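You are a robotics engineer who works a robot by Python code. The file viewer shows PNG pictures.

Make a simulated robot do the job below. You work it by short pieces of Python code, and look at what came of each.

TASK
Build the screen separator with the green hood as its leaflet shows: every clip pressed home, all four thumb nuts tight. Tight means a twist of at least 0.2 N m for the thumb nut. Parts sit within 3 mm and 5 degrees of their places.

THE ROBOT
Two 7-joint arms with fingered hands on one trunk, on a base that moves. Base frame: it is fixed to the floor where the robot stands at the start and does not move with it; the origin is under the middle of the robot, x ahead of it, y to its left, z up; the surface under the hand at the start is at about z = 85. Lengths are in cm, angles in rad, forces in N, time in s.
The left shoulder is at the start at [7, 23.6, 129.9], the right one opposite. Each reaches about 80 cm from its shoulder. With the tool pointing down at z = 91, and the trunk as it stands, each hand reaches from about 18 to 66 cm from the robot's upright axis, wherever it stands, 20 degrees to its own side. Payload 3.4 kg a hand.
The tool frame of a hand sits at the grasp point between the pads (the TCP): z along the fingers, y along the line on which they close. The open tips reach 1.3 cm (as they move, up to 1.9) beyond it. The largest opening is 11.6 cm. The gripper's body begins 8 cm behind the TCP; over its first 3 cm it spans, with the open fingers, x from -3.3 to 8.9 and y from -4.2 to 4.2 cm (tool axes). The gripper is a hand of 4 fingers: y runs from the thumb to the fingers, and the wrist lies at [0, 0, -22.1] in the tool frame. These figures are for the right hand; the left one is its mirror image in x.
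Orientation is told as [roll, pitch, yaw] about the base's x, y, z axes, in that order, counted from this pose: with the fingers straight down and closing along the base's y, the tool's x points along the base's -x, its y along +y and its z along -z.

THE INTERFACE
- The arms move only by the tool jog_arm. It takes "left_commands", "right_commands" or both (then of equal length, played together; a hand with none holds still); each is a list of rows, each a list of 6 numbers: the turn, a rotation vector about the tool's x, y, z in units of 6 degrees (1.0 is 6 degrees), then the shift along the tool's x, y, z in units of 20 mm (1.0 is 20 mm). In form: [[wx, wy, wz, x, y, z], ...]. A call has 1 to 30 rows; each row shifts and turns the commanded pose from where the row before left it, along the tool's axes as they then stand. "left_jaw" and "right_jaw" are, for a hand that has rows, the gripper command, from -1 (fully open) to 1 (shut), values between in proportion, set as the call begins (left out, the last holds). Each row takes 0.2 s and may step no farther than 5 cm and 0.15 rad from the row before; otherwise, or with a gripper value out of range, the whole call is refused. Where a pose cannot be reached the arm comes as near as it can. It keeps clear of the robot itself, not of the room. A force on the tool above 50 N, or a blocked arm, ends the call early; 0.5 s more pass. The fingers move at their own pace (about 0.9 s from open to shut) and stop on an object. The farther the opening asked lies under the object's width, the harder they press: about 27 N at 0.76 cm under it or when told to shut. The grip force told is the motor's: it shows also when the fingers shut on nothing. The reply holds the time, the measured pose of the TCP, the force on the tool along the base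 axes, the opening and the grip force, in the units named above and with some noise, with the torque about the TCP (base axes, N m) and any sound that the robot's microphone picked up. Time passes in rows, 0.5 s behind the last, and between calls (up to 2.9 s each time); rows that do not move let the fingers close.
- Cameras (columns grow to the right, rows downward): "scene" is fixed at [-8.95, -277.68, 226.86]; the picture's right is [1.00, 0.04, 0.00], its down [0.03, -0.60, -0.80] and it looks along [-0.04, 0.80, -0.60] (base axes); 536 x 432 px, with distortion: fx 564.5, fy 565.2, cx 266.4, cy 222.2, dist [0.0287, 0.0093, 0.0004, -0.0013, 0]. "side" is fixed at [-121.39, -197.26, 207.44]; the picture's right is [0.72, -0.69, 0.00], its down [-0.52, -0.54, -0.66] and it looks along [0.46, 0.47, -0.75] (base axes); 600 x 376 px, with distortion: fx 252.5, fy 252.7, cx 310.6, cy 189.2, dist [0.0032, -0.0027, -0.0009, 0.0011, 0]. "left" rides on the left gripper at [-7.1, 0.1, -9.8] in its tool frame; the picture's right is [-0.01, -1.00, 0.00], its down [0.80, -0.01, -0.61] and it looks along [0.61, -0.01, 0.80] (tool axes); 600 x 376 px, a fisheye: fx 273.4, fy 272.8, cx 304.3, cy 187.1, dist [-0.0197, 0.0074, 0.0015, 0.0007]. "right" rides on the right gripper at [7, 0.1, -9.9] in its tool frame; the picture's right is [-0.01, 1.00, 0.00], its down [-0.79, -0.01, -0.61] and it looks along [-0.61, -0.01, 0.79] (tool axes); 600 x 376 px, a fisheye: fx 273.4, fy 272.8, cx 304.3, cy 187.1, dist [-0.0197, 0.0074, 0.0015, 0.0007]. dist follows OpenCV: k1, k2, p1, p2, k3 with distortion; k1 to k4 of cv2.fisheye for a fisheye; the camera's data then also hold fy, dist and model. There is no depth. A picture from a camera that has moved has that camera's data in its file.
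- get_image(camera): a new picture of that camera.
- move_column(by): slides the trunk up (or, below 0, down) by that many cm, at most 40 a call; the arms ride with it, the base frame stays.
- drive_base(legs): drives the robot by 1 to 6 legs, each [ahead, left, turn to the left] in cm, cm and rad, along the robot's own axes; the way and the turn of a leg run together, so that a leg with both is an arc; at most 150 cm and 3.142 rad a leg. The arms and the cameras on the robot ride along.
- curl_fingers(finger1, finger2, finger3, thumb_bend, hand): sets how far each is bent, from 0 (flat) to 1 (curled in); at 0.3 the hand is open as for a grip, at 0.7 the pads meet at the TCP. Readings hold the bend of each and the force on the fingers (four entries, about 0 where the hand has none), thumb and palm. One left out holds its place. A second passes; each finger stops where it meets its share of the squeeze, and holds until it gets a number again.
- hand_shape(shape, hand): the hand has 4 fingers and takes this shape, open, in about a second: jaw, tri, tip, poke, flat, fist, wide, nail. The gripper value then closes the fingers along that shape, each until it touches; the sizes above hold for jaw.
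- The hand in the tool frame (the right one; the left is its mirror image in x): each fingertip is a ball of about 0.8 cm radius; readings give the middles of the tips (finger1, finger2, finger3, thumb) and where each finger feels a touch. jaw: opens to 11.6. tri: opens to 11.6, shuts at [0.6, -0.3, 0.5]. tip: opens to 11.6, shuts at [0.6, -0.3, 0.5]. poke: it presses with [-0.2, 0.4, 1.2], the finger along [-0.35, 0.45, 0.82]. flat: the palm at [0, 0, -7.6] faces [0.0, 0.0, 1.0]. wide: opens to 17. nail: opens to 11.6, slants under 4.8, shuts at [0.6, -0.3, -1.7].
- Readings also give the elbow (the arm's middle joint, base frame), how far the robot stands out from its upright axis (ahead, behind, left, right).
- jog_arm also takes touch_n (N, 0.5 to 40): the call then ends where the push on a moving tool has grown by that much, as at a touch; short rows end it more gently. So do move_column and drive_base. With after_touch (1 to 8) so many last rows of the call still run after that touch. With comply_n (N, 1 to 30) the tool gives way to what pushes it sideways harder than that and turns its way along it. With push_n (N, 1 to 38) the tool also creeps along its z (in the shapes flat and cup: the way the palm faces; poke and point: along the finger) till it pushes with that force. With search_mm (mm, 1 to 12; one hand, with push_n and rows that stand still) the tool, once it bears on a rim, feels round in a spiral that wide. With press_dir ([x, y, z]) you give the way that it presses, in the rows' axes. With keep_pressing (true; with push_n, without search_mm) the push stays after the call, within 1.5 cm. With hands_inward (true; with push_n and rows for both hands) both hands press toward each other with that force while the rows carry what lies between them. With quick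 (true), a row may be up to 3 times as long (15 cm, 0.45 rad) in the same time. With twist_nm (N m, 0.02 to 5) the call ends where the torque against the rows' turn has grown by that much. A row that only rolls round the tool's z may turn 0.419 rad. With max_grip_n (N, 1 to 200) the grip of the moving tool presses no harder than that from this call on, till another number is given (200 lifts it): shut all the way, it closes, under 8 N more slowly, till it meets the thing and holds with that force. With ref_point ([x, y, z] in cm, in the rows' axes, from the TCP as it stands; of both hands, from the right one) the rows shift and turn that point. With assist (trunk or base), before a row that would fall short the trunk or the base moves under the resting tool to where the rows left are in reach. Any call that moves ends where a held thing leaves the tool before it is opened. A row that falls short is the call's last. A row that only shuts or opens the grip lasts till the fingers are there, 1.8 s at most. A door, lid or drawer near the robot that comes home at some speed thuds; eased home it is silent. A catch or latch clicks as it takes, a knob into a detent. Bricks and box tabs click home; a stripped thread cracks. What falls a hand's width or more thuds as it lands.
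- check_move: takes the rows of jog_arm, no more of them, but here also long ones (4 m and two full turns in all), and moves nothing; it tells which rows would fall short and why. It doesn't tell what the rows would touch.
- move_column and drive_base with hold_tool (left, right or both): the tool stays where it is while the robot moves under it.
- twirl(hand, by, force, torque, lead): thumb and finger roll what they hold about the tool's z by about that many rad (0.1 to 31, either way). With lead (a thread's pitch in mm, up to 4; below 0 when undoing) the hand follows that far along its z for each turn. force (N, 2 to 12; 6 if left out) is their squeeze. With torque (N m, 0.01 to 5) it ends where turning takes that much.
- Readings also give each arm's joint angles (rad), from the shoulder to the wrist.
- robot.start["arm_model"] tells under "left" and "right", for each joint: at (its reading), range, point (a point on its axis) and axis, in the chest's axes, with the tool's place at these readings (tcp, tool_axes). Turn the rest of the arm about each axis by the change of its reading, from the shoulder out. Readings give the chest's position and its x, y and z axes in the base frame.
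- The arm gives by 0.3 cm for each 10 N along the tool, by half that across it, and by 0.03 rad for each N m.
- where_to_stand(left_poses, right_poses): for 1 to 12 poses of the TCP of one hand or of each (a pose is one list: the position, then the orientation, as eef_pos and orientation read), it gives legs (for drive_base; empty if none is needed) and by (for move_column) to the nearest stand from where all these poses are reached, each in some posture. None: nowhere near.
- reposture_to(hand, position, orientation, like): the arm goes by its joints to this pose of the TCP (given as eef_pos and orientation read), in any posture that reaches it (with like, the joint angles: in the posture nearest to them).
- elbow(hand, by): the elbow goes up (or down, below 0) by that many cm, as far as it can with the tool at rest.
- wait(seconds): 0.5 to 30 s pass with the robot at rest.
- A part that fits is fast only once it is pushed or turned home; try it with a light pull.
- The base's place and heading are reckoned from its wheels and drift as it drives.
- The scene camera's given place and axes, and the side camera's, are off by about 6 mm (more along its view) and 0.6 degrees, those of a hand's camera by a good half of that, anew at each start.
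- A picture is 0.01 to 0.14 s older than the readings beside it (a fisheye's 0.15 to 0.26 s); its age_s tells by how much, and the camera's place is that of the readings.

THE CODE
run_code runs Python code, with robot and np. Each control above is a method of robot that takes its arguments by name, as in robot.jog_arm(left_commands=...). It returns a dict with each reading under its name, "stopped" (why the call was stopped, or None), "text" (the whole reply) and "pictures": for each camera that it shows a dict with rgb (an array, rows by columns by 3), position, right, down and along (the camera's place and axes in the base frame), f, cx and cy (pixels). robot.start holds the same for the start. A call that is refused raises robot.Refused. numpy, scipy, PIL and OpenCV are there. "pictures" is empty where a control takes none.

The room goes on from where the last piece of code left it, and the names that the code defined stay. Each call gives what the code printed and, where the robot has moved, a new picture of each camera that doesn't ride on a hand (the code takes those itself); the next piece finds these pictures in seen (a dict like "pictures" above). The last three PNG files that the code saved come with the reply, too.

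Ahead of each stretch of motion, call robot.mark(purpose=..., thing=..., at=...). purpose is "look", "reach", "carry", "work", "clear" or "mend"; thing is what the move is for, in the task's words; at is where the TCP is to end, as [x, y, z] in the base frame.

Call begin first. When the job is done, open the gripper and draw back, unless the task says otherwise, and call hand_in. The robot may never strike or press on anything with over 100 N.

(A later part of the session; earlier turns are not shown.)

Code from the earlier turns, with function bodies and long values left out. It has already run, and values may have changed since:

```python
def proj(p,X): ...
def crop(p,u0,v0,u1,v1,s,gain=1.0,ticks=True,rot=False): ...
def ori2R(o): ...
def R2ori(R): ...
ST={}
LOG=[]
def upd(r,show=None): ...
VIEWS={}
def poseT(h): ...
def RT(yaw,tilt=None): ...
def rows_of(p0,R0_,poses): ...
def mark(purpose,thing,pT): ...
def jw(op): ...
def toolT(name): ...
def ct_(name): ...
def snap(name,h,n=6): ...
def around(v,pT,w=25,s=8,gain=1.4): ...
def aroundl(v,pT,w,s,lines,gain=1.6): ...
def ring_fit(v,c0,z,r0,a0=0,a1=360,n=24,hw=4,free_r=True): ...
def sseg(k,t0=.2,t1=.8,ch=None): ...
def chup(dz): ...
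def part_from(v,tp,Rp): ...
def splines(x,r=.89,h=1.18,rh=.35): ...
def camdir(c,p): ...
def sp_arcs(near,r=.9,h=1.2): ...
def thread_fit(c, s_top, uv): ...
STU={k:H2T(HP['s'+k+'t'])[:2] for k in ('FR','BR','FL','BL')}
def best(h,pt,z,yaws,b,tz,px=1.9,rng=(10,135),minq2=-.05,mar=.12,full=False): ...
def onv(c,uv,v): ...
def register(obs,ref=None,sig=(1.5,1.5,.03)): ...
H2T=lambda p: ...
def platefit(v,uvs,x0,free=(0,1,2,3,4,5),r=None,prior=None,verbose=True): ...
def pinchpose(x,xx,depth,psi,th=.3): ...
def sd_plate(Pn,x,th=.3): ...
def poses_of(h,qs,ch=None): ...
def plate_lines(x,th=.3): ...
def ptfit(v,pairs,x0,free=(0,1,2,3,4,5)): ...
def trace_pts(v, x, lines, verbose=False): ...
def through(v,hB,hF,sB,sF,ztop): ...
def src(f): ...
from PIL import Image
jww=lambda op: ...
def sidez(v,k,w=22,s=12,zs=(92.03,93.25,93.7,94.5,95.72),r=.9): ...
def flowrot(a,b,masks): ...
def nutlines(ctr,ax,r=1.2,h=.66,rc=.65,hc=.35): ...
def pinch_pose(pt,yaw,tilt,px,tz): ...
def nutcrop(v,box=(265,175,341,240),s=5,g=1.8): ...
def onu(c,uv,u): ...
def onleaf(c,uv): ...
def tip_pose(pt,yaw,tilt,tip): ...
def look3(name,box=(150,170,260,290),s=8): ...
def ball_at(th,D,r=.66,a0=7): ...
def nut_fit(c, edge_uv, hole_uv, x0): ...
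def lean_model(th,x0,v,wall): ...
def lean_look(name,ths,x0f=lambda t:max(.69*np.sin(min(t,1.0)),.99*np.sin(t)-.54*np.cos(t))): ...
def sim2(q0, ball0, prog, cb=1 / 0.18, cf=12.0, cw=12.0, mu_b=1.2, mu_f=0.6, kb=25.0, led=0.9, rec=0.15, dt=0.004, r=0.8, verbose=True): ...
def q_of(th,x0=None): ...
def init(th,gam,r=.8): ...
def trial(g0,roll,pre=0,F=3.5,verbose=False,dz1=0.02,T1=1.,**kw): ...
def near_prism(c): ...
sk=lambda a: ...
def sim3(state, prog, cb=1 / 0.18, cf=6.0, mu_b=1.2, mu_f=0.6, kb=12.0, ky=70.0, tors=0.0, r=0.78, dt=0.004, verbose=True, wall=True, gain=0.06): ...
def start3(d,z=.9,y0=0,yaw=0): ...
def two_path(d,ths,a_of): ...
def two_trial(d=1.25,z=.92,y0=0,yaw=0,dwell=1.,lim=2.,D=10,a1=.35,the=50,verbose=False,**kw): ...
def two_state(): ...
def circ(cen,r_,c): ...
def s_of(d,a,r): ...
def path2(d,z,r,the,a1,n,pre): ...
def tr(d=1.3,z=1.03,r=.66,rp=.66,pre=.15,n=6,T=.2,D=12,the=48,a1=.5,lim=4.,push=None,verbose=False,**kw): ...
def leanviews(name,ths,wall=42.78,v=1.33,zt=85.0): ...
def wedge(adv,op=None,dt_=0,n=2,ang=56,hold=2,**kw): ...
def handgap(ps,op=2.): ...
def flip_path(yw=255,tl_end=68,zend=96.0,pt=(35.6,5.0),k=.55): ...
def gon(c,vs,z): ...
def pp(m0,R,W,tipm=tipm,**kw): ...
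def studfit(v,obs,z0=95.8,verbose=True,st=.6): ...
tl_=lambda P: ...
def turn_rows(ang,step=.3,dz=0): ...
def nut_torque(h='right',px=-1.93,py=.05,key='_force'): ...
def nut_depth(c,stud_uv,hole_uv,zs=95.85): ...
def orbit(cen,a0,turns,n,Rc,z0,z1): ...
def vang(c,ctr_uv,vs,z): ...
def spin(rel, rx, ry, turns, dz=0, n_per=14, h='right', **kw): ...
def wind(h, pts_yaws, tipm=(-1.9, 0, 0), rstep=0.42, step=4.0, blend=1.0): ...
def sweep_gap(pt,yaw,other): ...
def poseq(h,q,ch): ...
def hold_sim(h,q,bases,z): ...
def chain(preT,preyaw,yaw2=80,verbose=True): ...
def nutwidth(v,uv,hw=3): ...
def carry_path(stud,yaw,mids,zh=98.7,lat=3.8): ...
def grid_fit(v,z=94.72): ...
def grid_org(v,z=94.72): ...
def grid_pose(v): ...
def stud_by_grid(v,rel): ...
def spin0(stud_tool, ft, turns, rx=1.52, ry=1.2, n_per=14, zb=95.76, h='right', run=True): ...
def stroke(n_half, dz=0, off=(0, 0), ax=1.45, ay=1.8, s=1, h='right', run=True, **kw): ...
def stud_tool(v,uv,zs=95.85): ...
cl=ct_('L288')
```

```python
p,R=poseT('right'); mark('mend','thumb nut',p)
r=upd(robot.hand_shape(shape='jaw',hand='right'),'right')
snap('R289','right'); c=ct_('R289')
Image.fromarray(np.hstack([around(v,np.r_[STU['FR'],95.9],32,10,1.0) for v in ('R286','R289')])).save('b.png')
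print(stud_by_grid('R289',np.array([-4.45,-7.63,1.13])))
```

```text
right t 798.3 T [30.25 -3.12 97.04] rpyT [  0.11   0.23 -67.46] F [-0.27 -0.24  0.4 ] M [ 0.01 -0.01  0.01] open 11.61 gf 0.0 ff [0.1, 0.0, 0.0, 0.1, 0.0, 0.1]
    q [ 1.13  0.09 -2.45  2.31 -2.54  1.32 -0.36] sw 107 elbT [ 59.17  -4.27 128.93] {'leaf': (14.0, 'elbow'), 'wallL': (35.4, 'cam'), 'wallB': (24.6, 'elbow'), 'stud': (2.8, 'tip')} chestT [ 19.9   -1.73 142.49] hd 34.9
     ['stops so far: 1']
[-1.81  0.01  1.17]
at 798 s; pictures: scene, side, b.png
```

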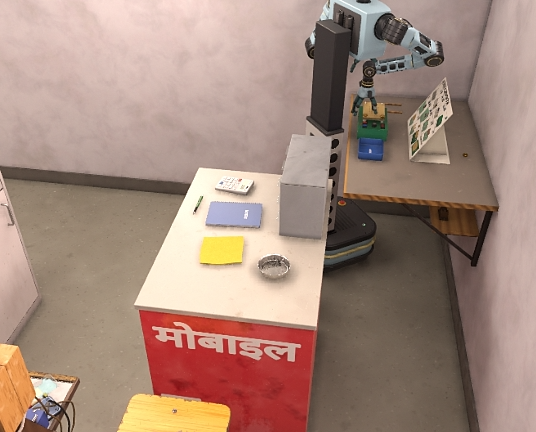

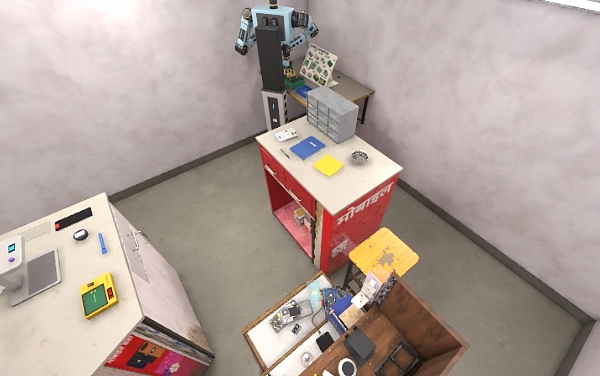

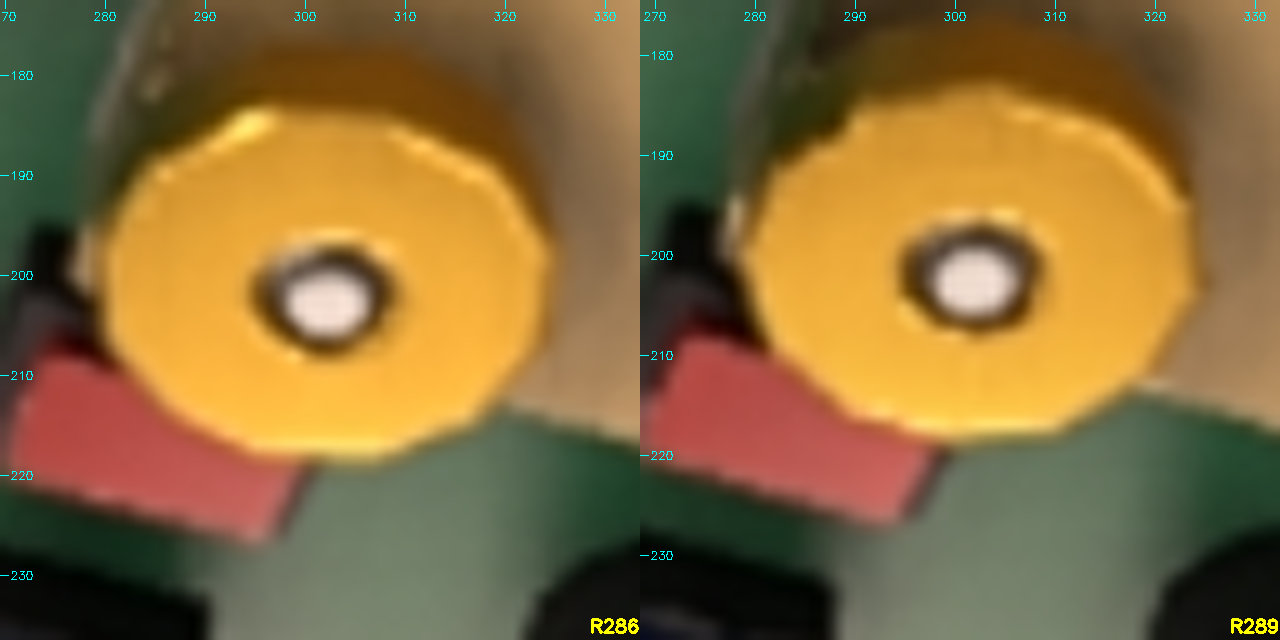

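```python
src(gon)
Image.fromarray(around('R289',np.r_[STU['FR'],95.9],28,18,1.0)).save('b.png')
vang(c,(301.2,201.2),[(303.3,183),(315,187),(323,195),(323.5,204.5),(319,212.5),(310,217.3),(298,218),(288.5,215),(279,200),(281.5,191.5),(290,185.5)],95.75)
vang(ct_('R286'),(301.9,201.0),[(296,184),(308,184.5),(318.5,189.5),(324,198),(322.5,207),(317,214.5),(307,218.3),(295,218),(285.5,213),(280,206),(280,197),(285.5,189)],95.75)
print(nut_depth(c,(301.3,202.3),(301.3,201.7)),stud_tool('R289',(301.3,202.3)))
```

```text
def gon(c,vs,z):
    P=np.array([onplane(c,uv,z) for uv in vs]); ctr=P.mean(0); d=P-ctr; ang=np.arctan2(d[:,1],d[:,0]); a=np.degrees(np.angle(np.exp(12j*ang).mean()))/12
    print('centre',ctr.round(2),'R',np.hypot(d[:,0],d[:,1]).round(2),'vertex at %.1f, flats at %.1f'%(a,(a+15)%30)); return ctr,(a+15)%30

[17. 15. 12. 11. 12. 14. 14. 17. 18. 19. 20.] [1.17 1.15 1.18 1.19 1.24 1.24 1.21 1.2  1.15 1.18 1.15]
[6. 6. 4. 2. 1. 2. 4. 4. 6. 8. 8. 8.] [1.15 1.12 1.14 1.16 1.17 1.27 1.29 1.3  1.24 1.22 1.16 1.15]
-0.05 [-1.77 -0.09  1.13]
at 798 s; pictures: b.png
```

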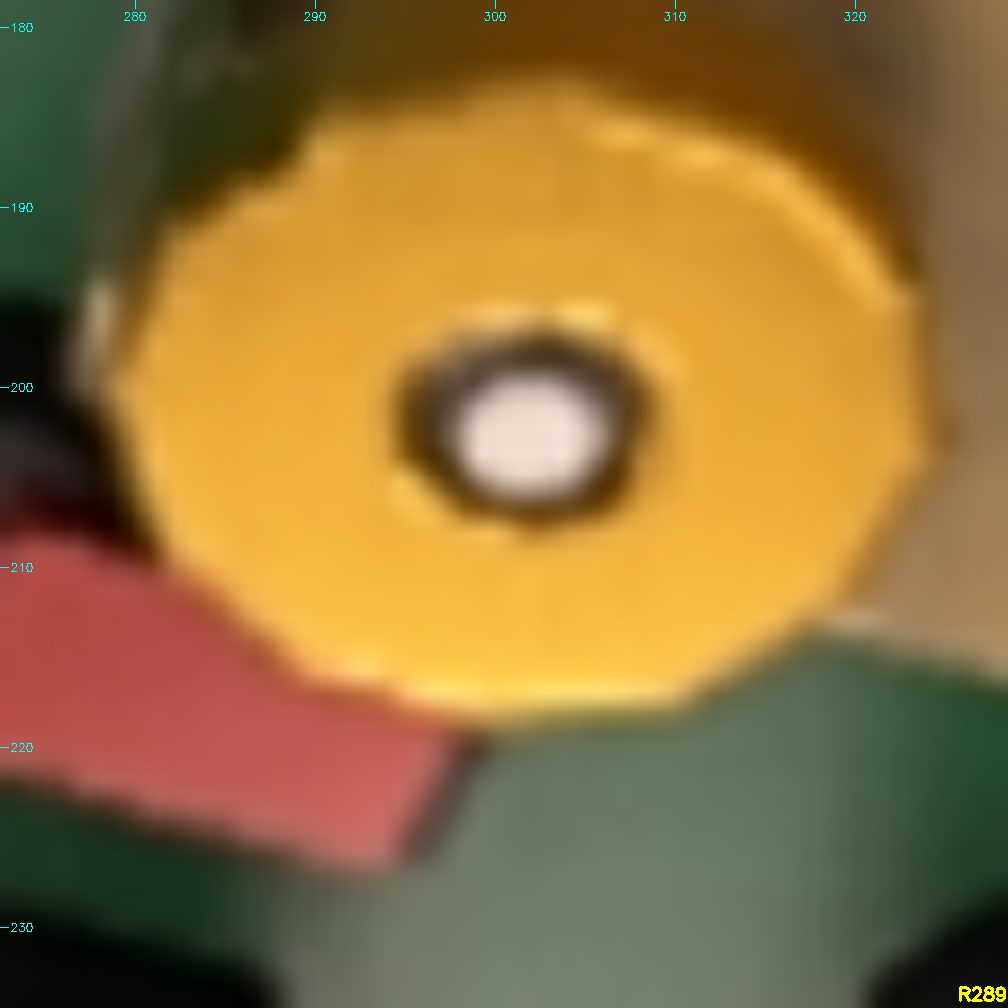

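```python
p,R=poseT('right'); m=p+R@[-1.8,0,0]
for y0,y1 in ((300,120),(300,105),(300,90),(330,120),(315,120)):
    ps=[(m-RT(y)@[-1.9,0,0],RT(y)) for y in np.r_[np.linspace(292.5,y0,4)[1:],np.linspace(y0,y1,26)[1:]]]
    cm=robot.check_move(right_commands=rows_of(p,R,ps)); print(y0,y1,cm['text'][:260].replace('\n',' | '))
```

```text
300 120 every row is in reach | right fingertips at the last pose, as now bent (base frame): [[25.9, -13.8, 96.4], [24.6, -10.3, 96.4], [36.1, -5.4, 96.4], [37.7, -8.9, 96.4]]
300 105 every row is in reach | right fingertips at the last pose, as now bent (base frame): [[24.4, -12.5, 96.4], [24.1, -8.8, 96.4], [36.5, -7.1, 96.4], [37.1, -10.8, 96.4]]
300 90 every row is in reach | right fingertips at the last pose, as now bent (base frame): [[23.4, -10.9, 96.4], [24.1, -7.1, 96.4], [36.5, -8.7, 96.4], [36.1, -12.5, 96.4]]
330 120 every row is in reach | right fingertips at the last pose, as now bent (base frame): [[25.8, -13.9, 96.4], [24.5, -10.3, 96.4], [36.1, -5.5, 96.4], [37.6, -8.9, 96.4]]
315 120 every row is in reach | right fingertips at the last pose, as now bent (base frame): [[25.8, -13.9, 96.4], [24.5, -10.3, 96.4], [36.0, -5.5, 96.4], [37.6, -9.0, 96.4]]
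at 798 s; pictures: scene, side
```

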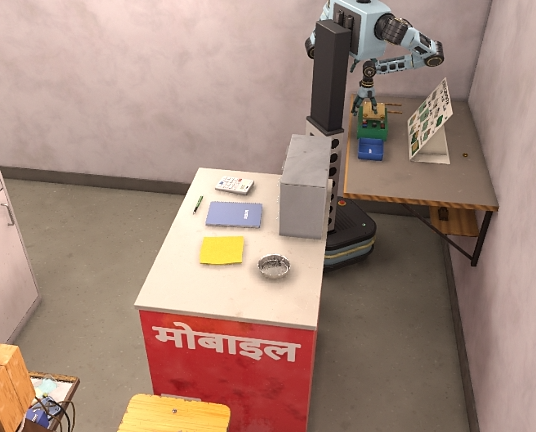

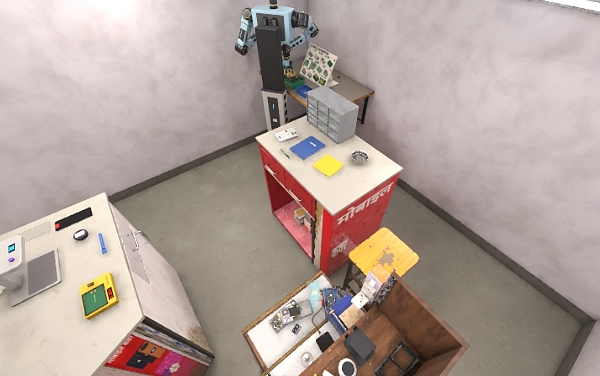

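```python
p,R=poseT('right'); mark('reach','thumb nut',np.r_[m[:2]-(RT(270)@[-1.9,0,0])[:2],97.05])
rows=[[0,0,1.1,.055,-.02,0],[0,0,1.4,0,0,0],[0,0,1.25,0,0,0]]
r=upd(robot.jog_arm(right_commands=rows,ref_point=[-1.9,0,0]),'right')
snap('R290','right'); c=ct_('R290'); print(stud_by_grid('R290',np.array([-4.45,-7.63,1.13])))
Image.fromarray(around('R290',np.r_[STU['FR'],95.9],28,14,1.0)).save('b.png')
mark('work','thumb nut',poseT('right')[0])
r=upd(robot.hand_shape(shape='flat',hand='right'),'right'); print(np.array(ST['right_fingertips']))
r=upd(robot.jog_arm(right_commands=[[0]*6]*3,push_n=2),'right'); print(np.array(ST['right_fingertips']))
```

```text
right t 799.6 T [30.96 -2.87 96.96] rpyT [  0.11   0.23 -90.2 ] F [-0.01  0.91 -0.2 ] M [-0.    0.01  0.02] open 11.54 gf 0.0 ff [0.0, 0.1, 0.0, 0.0, 0.0, 0.0]
    q [ 1.06  0.21 -2.38  2.32 -2.59  1.38 -0.09] sw 114 elbT [ 59.64  -7.65 127.23] {'leaf': (12.3, 'elbow'), 'wallL': (34.5, 'cam'), 'wallB': (23.9, 'elbow'), 'stud': (1.6, 'tip')} chestT [ 19.89  -1.74 142.49] hd 34.9
     ["right joints allow a turn about the tool's z of: [3.491, -3.316]", 'stops so far: 1']
[-1.86  0.06  1.18]
right t 800.5 T [30.84 -2.78 97.05] rpyT [  0.     0.29 -90.03] F [-2.38  2.12 14.1 ] M [0.51 0.39 0.19] open 0.0 gf 0.2 ff [0.0, 1.1, 0.3, 0.0, 0.1, 0.0]
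    q [ 1.06  0.21 -2.38  2.32 -2.58  1.38 -0.1 ] sw 114 elbT [ 60.11  -7.26 127.19] {'leaf': (12.3, 'elbow'), 'wallL': (34.5, 'cam'), 'wallB': (23.9, 'elbow'), 'stud': (1.7, 'tip')} chestT [ 19.89  -1.73 142.5 ] hd 34.9
     ['right_touch: [-, [-1.95, 1.33, 1.29], [-2.06, -1.09, 1.37], -]', 'stops so far: 1']
[[ 1.81  2.87  1.49]
 [-1.91  1.72  1.4 ]
 [-1.96 -1.63  1.37]
 [ 1.82  2.14  0.2 ]]
right t 801.7 T [30.82 -2.78 97.03] rpyT [  0.23   0.52 -90.03] F [-0.66  4.45  0.2 ] M [-0.1  -0.14  0.04] open 0.0 gf 0.1 ff [0.0, 4.1, 1.5, 0.0, 0.0, 0.1]
    q [ 1.06  0.21 -2.38  2.32 -2.59  1.38 -0.09] sw 114 elbT [ 60.11  -7.26 127.19] {'leaf': (12.3, 'elbow'), 'wallL': (34.4, 'cam'), 'wallB': (23.9, 'elbow'), 'stud': (1.6, 'tip')} chestT [ 19.9   -1.63 142.51] hd 34.9
     ['left_mean force: [-0.02, -0.15, 0.09]', 'right_mean force: [0.3, 3.1, 1.12]', 'right_touch: [-, [-2.02, 1.27, 1.45], [-2.03, -0.92, 1.4], -]', "right joints allow a turn about the tool's z of: [3.491, -3.316]", 'stops so far: 1']
[[ 1.87  3.12  1.44]
 [-1.96  1.46  1.36]
 [-1.93 -1.29  1.4 ]
 [ 1.89  2.37  0.05]]
at 802 s; pictures: scene, side, b.png
```

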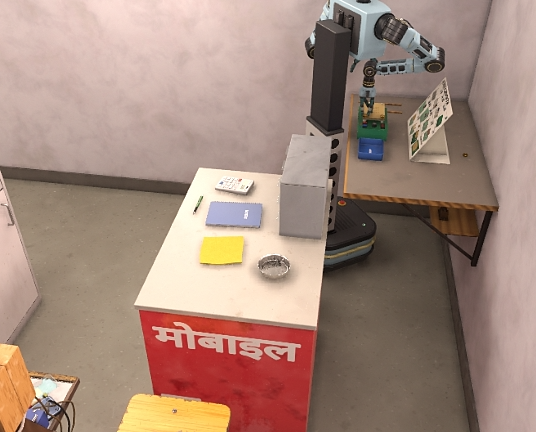

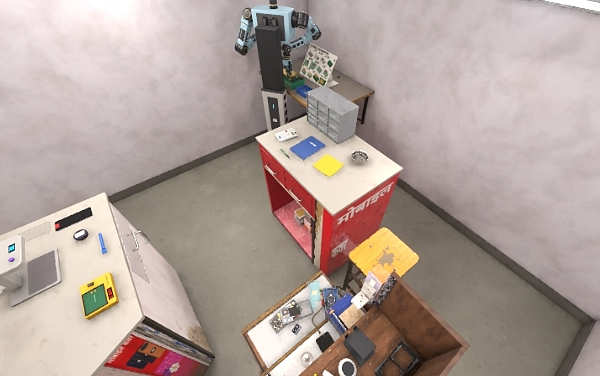

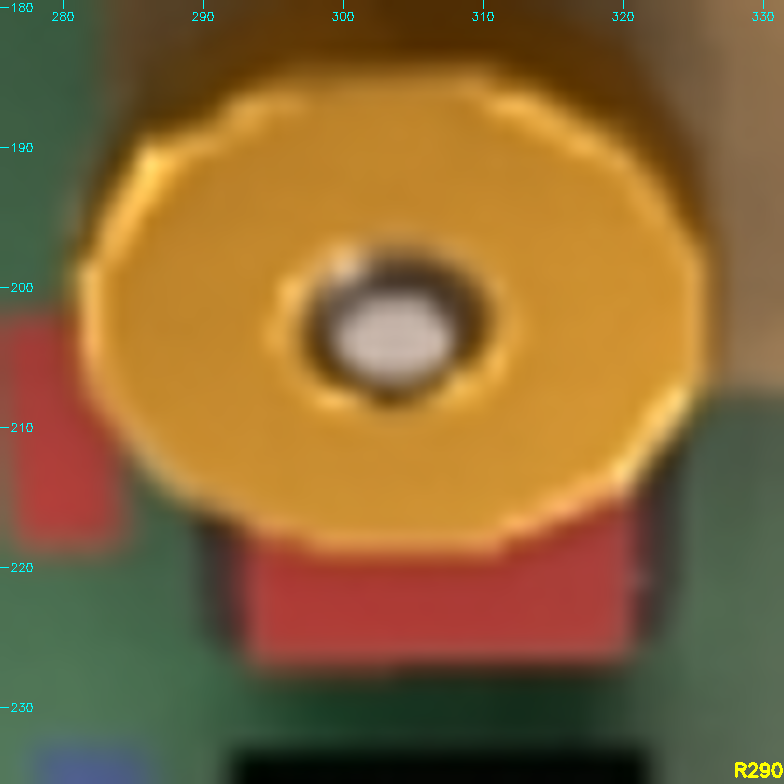

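```python
mark('look','thumb nut',poseT('right')[0])
r=upd(robot.curl_fingers(finger1=.4,thumb_bend=.4,hand='right'),'right'); print(np.array(ST['right_fingertips']),ST['right_bend'])
snap('R291','right'); c=ct_('R291'); print(stud_by_grid('R291',np.array([-4.45,-7.63,1.13])))
Image.fromarray(crop(c,230,140,380,270,7,1.2)).save('b.png')
```

```text
right t 802.9 T [30.87 -2.78 97.  ] rpyT [  0.23   0.46 -90.03] F [1.18 4.28 0.8 ] M [ 0.06 -0.01  0.03] open 1.29 gf 4.4 ff [0.0, 5.1, 3.5, 0.1, 0.0, 0.0]
    q [ 1.06  0.21 -2.38  2.32 -2.59  1.38 -0.09] sw 114 elbT [ 60.11  -7.26 127.19] {'leaf': (12.3, 'elbow'), 'wallL': (34.3, 'cam'), 'wallB': (23.9, 'elbow'), 'stud': (1.6, 'tip')} chestT [ 19.94  -1.62 142.51] hd 34.9
     ['left_mean force: [-0.09, -0.04, -0.05]', 'right_mean force: [1.46, 3.39, 0.95]', 'right_touch: [-, [-2.09, 1.25, 1.4], [-2.01, -1.09, 1.26], -]', 'stops so far: 1']
[[ 1.86  3.94  1.4 ]
 [-1.92  1.42  1.41]
 [-1.95 -1.34  1.28]
 [ 1.81  1.17  0.51]] [0.46, 0.61, 0.62, 0.26]
[-2.1   0.08  1.13]
at 803 s; pictures: scene, side, b.png
```

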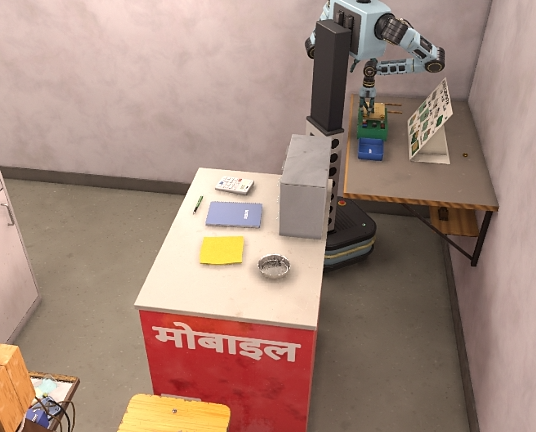

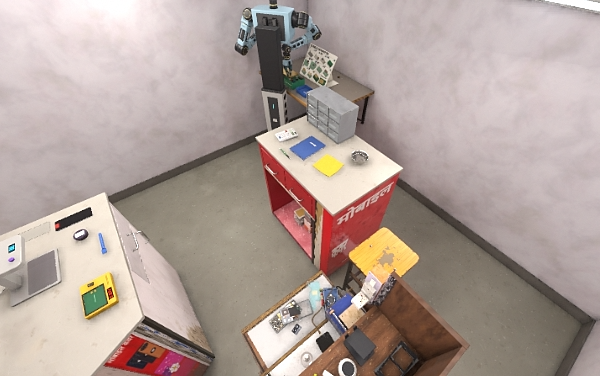

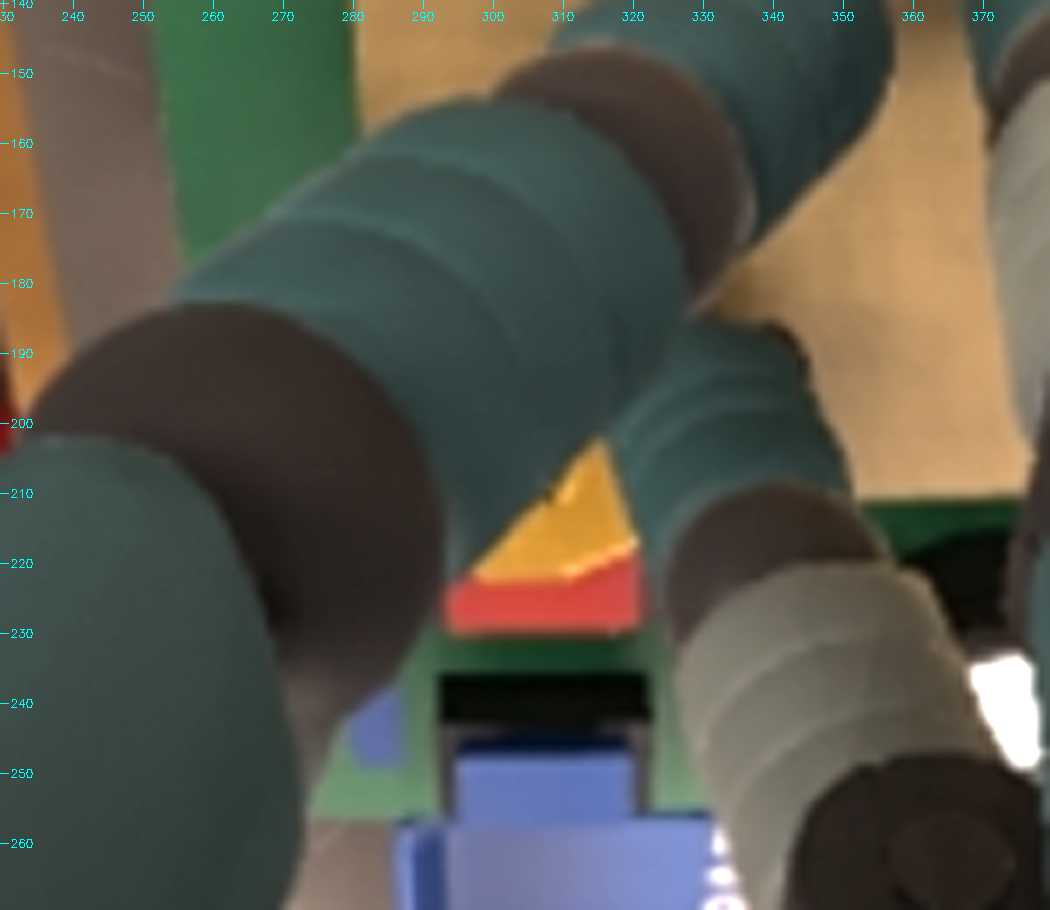

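```python
p,R=poseT('right'); mark('mend','thumb nut',p-[0,0,.7])
r=upd(robot.hand_shape(shape='jaw',hand='right'),'right')
snap('R292','right'); c=ct_('R292'); sg=stud_by_grid('R292',np.array([-4.45,-7.63,1.13])); print(sg)
Image.fromarray(around('R292',np.r_[STU['FR'],95.9],28,14,1.0)).save('b.png')
```

```text
right t 803.8 T [30.87 -2.84 97.01] rpyT [  0.06   0.23 -90.15] F [ 0.27 -0.57  0.2 ] M [-0.01 -0.02 -0.02] open 11.62 gf 0.0 ff [0.2, 0.0, 0.1, 0.1, 0.0, 0.1]
    q [ 1.06  0.21 -2.38  2.32 -2.58  1.38 -0.1 ] sw 114 elbT [ 60.11  -7.26 127.19] {'leaf': (12.2, 'elbow'), 'wallL': (34.4, 'cam'), 'wallB': (23.8, 'elbow'), 'stud': (1.6, 'tip')} chestT [ 19.94  -1.65 142.46] hd 34.9
     ['stops so far: 1']
[-1.88  0.17  1.15]
at 804 s; pictures: scene, side, b.png
```

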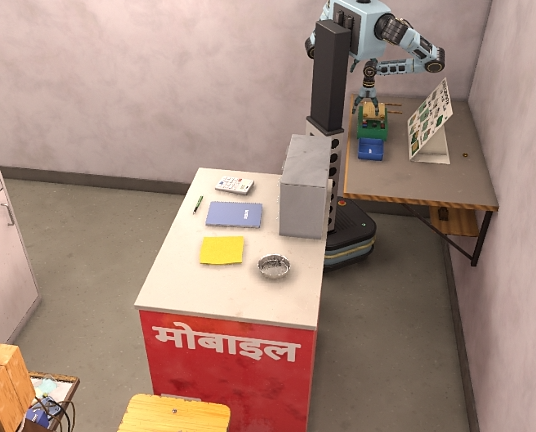

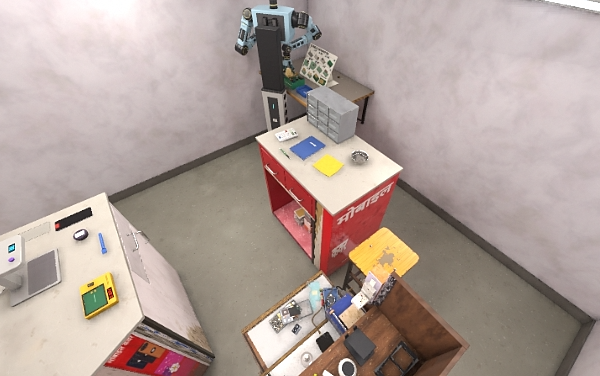

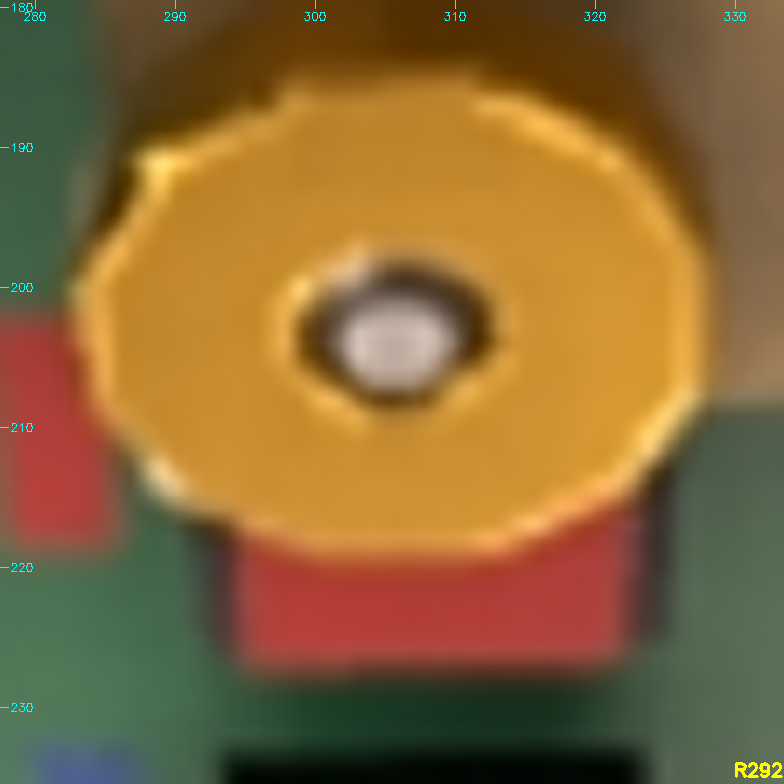

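```python
rows=[[0]*6,[0]*6,[0,0,0,0,.03,.05],[0,0,0,0,.03,.17],[0,0,0,0,0,.12],[0,0,0,0,0,.08],[0,0,0,0,0,.06],[0,0,0,0,0,.05]]
r=upd(robot.jog_arm(right_commands=rows,right_jaw=jw(3.1),touch_n=2.5),'right'); print(np.array(ST['right_fingertips']))
mark('work','thumb nut',poseT('right')[0])
r=upd(robot.jog_arm(right_commands=[[0]*6]*4,right_jaw=1),'right'); print(np.array(ST['right_fingertips']))
snap('R293','right'); c=ct_('R293'); sg=stud_by_grid('R293',np.array([-4.45,-7.63,1.13])); print(sg)
Image.fromarray(crop(c,230,140,380,270,7,1.2)).save('b.png')
```

```text
right t 806.8 T [30.96 -2.84 96.22] rpyT [  0.11   0.23 -90.15] F [ 0.24 -0.27  8.3 ] M [-0.02 -0.23  0.02] open 3.02 gf 0.1 ff [0.3, 0.4, 0.0, 0.0, 0.0, 0.0]
    q [ 1.05  0.21 -2.4   2.29 -2.6   1.36 -0.1 ] sw 114 elbT [ 59.79  -7.65 126.94] {'leaf': (12.1, 'elbow'), 'wallL': (34.4, 'cam'), 'wallB': (23.9, 'elbow'), 'stud': (1.3, 'tip')} chestT [ 19.93  -1.65 142.47] hd 34.9
     ['right_touch: [[1.91, 2.59, 1.4], [-1.89, 2.49, 1.39], -, -]', "right joints allow a turn about the tool's z of: [3.491, -3.142]", 'stops so far: 1']
[[ 1.97  2.44  0.47]
 [-1.97  2.36  0.53]
 [-1.93 -2.34  0.47]
 [ 1.82 -2.41  0.52]]
right t 809.0 T [30.98 -2.49 96.1 ] rpyT [  0.11   0.52 -90.09] F [-0.97 10.16  1.2 ] M [ 0.01 -0.07  0.03] open 0.15 gf 12.6 ff [0.1, 14.2, 9.0, 0.0, 0.1, 0.1]
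    q [ 1.05  0.21 -2.4   2.29 -2.6   1.36 -0.1 ] sw 114 elbT [ 59.79  -7.65 126.94] {'leaf': (12.2, 'elbow'), 'wallL': (34.1, 'cam'), 'wallB': (24.0, 'elbow'), 'stud': (1.4, 'tip')} chestT [ 19.86  -1.45 142.51] hd 34.9
     ['left_mean force: [0.19, -0.05, 0.01]', 'right_mean force: [0.78, 4.81, 6.6]', 'right_touch: [-, [-1.92, 1.09, 0.39], [-1.85, -1.02, 0.43], -]', "right joints allow a turn about the tool's z of: [3.491, -3.142]", 'stops so far: 1']
[[ 1.93  0.66  0.34]
 [-2.    1.26  0.39]
 [-1.85 -1.18  0.43]
 [ 1.9  -0.2   0.19]]
[-2.35  0.03  0.25]
at 809 s; pictures: scene, side, b.png
```

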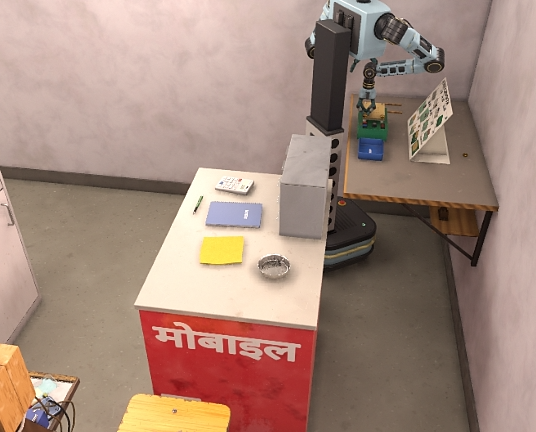

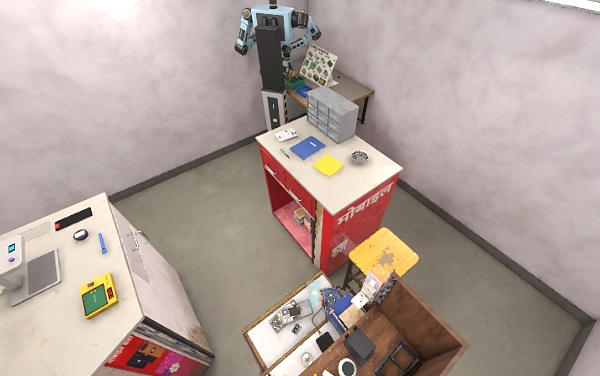

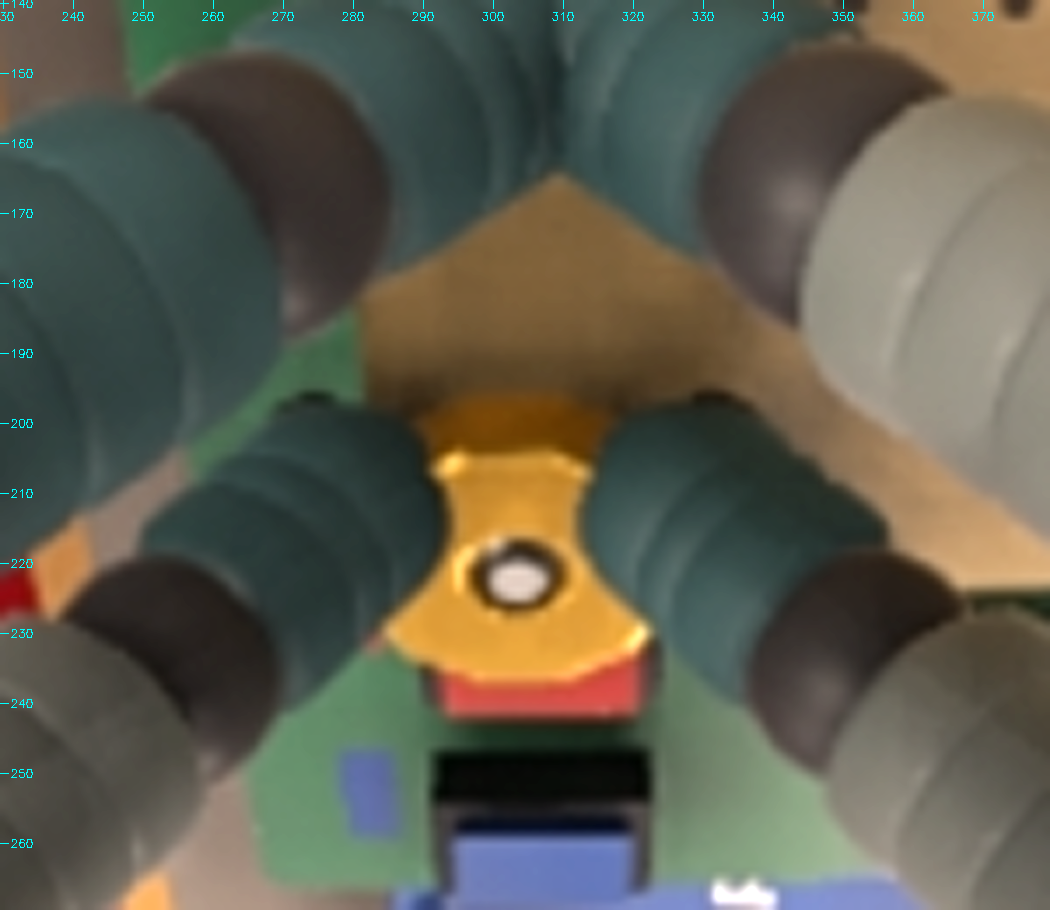

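```python
rows=turn_rows(1.6,.1); rows[0][3]=-.05; rows[1][3]=-.03
r=upd(robot.jog_arm(right_commands=rows,ref_point=[-1.9,0,.4],twist_nm=.24),'right'); print(nut_torque(),np.array(ST['right_fingertips'])[1:3])
snap('R294','right'); c=ct_('R294'); sg=stud_by_grid('R294',np.array([-4.45,-7.63,1.13])); print(sg)
Image.fromarray(crop(c,230,140,380,270,7,1.2)).save('b.png')
```

```text
right t 813.0 T [32.62 -3.67 96.48] rpyT [   0.11   -0.23 -139.65] F [2.15 1.38 3.  ] M [-0.03 -0.02 -0.04] open 0.04 gf 12.3 ff [0.0, 16.6, 10.6, 0.1, 0.0, 0.0]
    q [ 0.86  0.48 -2.23  2.33 -2.71  1.46  0.49] sw 129 elbT [ 59.87 -15.71 124.94] {'leaf': (9.9, 'elbow'), 'wallL': (38.2, 'cam'), 'wallB': (23.6, 'elbow'), 'stud': (1.9, 'tip')} chestT [ 19.94  -1.78 142.42] hd 34.9
    STOPPED: stopped in row 10 (right hand): the torque grew by the amount asked; the commanded pose is now the measured one
     ['right_touch: [-, [-1.98, 0.99, 0.99], [-2.09, -1.28, 1.18], -]', "right joints allow a turn about the tool's z of: [2.793, -4.014]", 'stops so far: 1', 'stopped in row 10 (right hand): the torque grew by the amount asked; the commanded pose is now the measured one']
-0.047812173806035065 [[-1.86  0.98  0.28]
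 [-1.85 -1.18  0.43]]
[-2.12 -0.15  0.72]
at 813 s; pictures: scene, side, b.png
```

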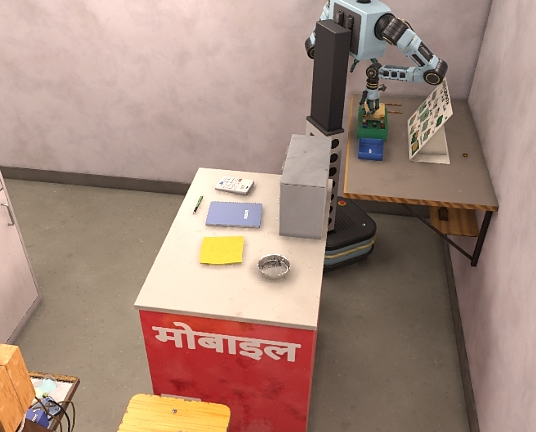

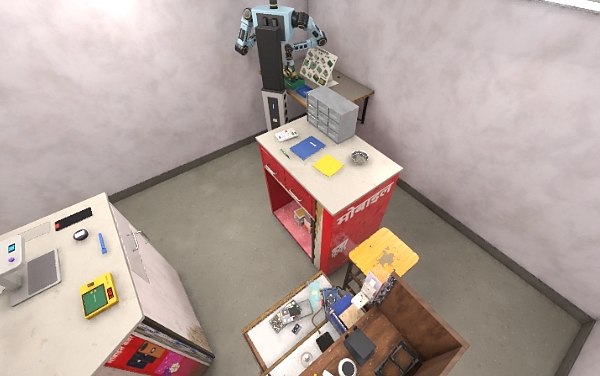

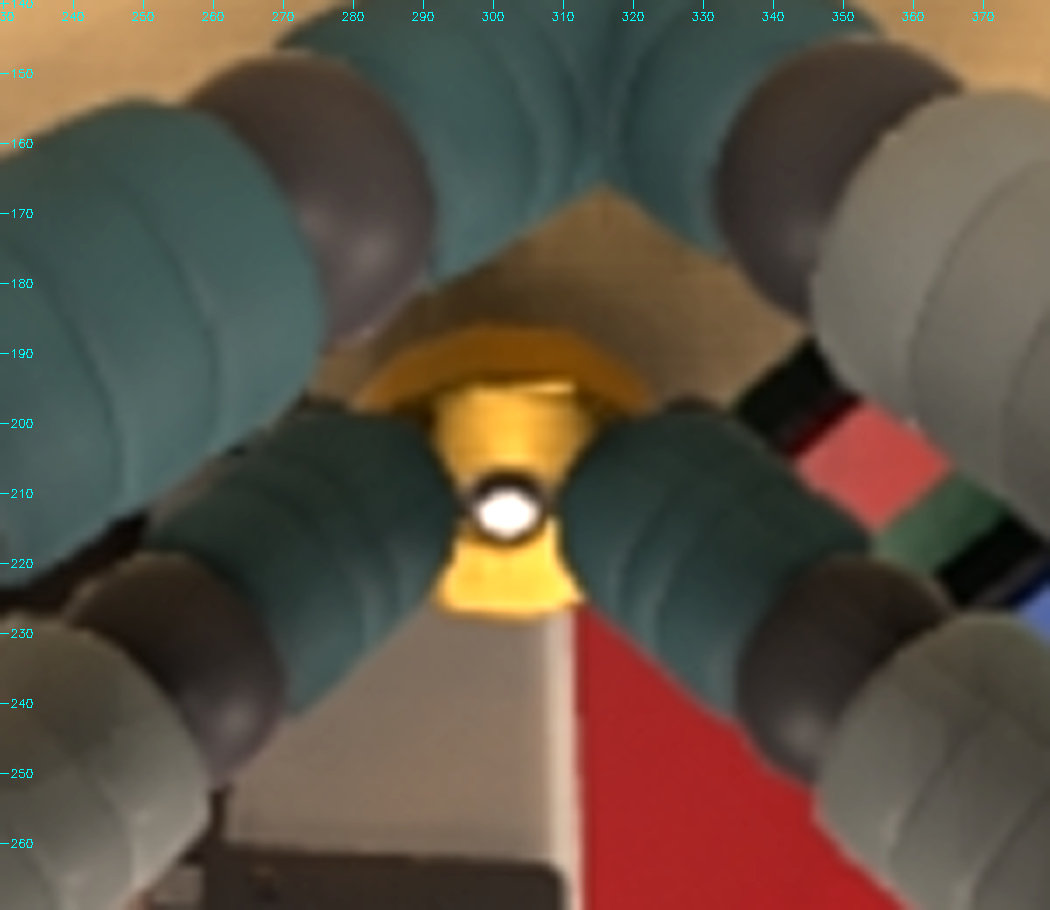

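```python
def nt_log(l,px=-1.93):
    R=ori2R(l['right_orientation']); F=np.array(l['right_force']); M=np.array(l['right_moment']); rr=-(R@[px,.05,0])/100; return round(float(M[2]+rr[0]*F[1]-rr[1]*F[0]),3),(R.T@F).round(1),M[2]
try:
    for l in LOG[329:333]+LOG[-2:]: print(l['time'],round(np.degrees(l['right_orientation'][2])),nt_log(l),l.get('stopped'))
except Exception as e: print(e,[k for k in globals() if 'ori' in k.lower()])
Image.fromarray(np.hstack([around(v,np.r_[STU['FR'],95.9],30,10,1.1) for v in ('R293','R294')])).save('b.png')
print(LOG[-1]['text'])
```

```text
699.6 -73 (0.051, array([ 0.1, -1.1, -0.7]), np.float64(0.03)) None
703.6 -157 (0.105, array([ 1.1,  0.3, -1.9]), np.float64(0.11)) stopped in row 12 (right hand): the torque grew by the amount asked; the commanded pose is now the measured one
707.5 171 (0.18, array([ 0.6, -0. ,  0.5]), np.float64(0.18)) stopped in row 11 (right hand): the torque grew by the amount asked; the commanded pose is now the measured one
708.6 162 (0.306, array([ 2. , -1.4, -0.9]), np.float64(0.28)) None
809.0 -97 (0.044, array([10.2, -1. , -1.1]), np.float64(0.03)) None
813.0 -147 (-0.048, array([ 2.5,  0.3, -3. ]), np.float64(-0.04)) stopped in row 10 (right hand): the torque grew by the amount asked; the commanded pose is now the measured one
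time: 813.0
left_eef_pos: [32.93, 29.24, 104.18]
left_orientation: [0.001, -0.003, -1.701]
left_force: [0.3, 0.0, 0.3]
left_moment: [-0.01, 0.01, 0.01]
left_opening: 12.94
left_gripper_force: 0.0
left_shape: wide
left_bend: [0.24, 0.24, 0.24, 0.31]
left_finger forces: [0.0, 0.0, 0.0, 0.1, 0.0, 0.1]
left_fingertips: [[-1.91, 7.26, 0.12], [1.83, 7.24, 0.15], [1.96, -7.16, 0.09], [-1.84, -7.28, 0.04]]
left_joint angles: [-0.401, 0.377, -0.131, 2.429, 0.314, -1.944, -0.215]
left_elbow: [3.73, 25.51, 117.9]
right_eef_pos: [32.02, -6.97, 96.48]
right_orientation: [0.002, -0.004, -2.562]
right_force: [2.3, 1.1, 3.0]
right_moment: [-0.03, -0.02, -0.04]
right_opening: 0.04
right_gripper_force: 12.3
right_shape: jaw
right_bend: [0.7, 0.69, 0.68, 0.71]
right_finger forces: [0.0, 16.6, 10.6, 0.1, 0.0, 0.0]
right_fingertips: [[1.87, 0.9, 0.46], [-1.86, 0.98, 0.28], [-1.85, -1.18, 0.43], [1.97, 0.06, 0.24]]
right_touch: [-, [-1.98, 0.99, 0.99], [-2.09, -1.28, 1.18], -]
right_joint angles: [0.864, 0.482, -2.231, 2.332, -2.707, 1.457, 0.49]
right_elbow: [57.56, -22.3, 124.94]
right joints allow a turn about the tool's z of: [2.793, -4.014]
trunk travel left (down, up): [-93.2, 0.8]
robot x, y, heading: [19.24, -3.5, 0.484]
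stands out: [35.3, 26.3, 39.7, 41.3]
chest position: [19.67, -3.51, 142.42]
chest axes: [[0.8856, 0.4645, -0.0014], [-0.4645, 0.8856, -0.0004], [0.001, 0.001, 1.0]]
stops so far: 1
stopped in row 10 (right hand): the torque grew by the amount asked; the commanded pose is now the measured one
at 813 s; pictures: b.png
```

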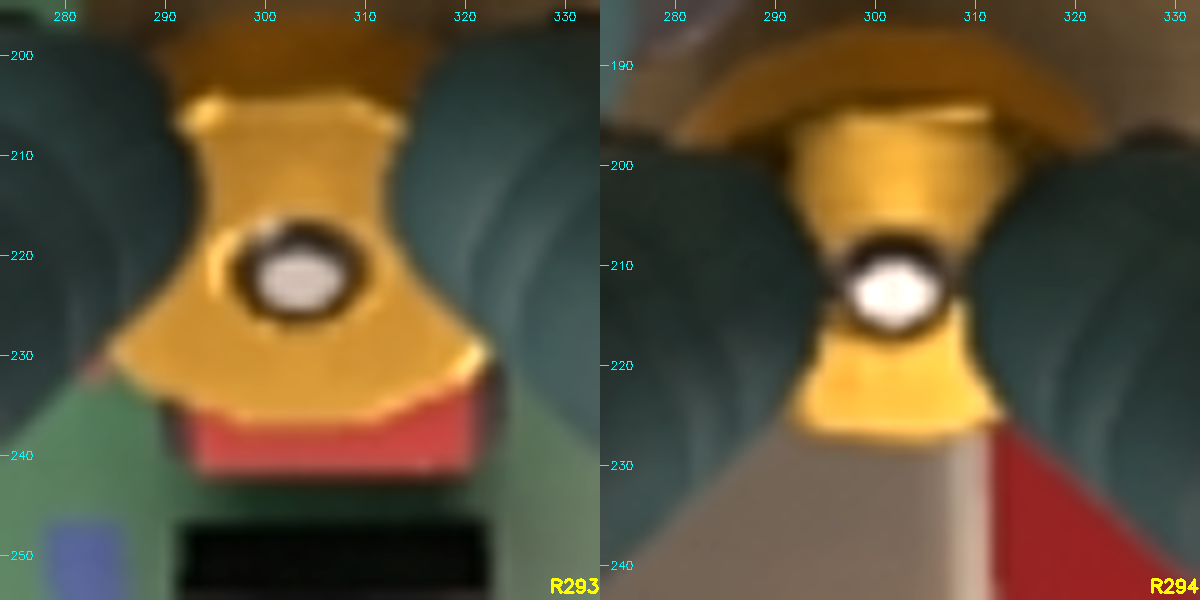

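```python
p,R=poseT('right'); mark('mend','thumb nut',p+[0,0,.6])
r=upd(robot.jog_arm(right_commands=[[0,0,0,0,0,-.2],[0,0,0,-.08,-.05,-.11],[0]*6,[0]*6],right_jaw=-1),'right')
snap('R295','right'); c=ct_('R295'); sg=stud_by_grid('R295',np.array([-4.45,-7.63,1.13])); print(sg)
Image.fromarray(around('R295',np.r_[STU['FR'],95.9],28,16,1.0)).save('b.png')
```

```text
right t 813.8 T [32.43 -3.65 97.18] rpyT [  -0.11   -0.11 -139.65] F [-0.33  0.26 -0.3 ] M [ 0.01 -0.01 -0.03] open 11.48 gf 0.0 ff [0.0, 0.1, 0.0, 0.0, 0.0, 0.0]
    q [ 0.87  0.48 -2.23  2.35 -2.71  1.47  0.5 ] sw 129 elbT [ 60.24 -15.56 124.72] {'leaf': (10.0, 'elbow'), 'wallL': (38.3, 'cam'), 'wallB': (23.6, 'elbow'), 'stud': (2.2, 'tip')} chestT [ 19.91  -1.82 142.45] hd 34.9
     ['left_mean force: [0.25, -0.16, -0.14]', 'right_mean force: [-0.09, -0.27, -0.08]', "right joints allow a turn about the tool's z of: [2.793, -4.014]", 'stops so far: 1']
[-1.87 -0.11  1.27]
at 814 s; pictures: scene, side, b.png
```

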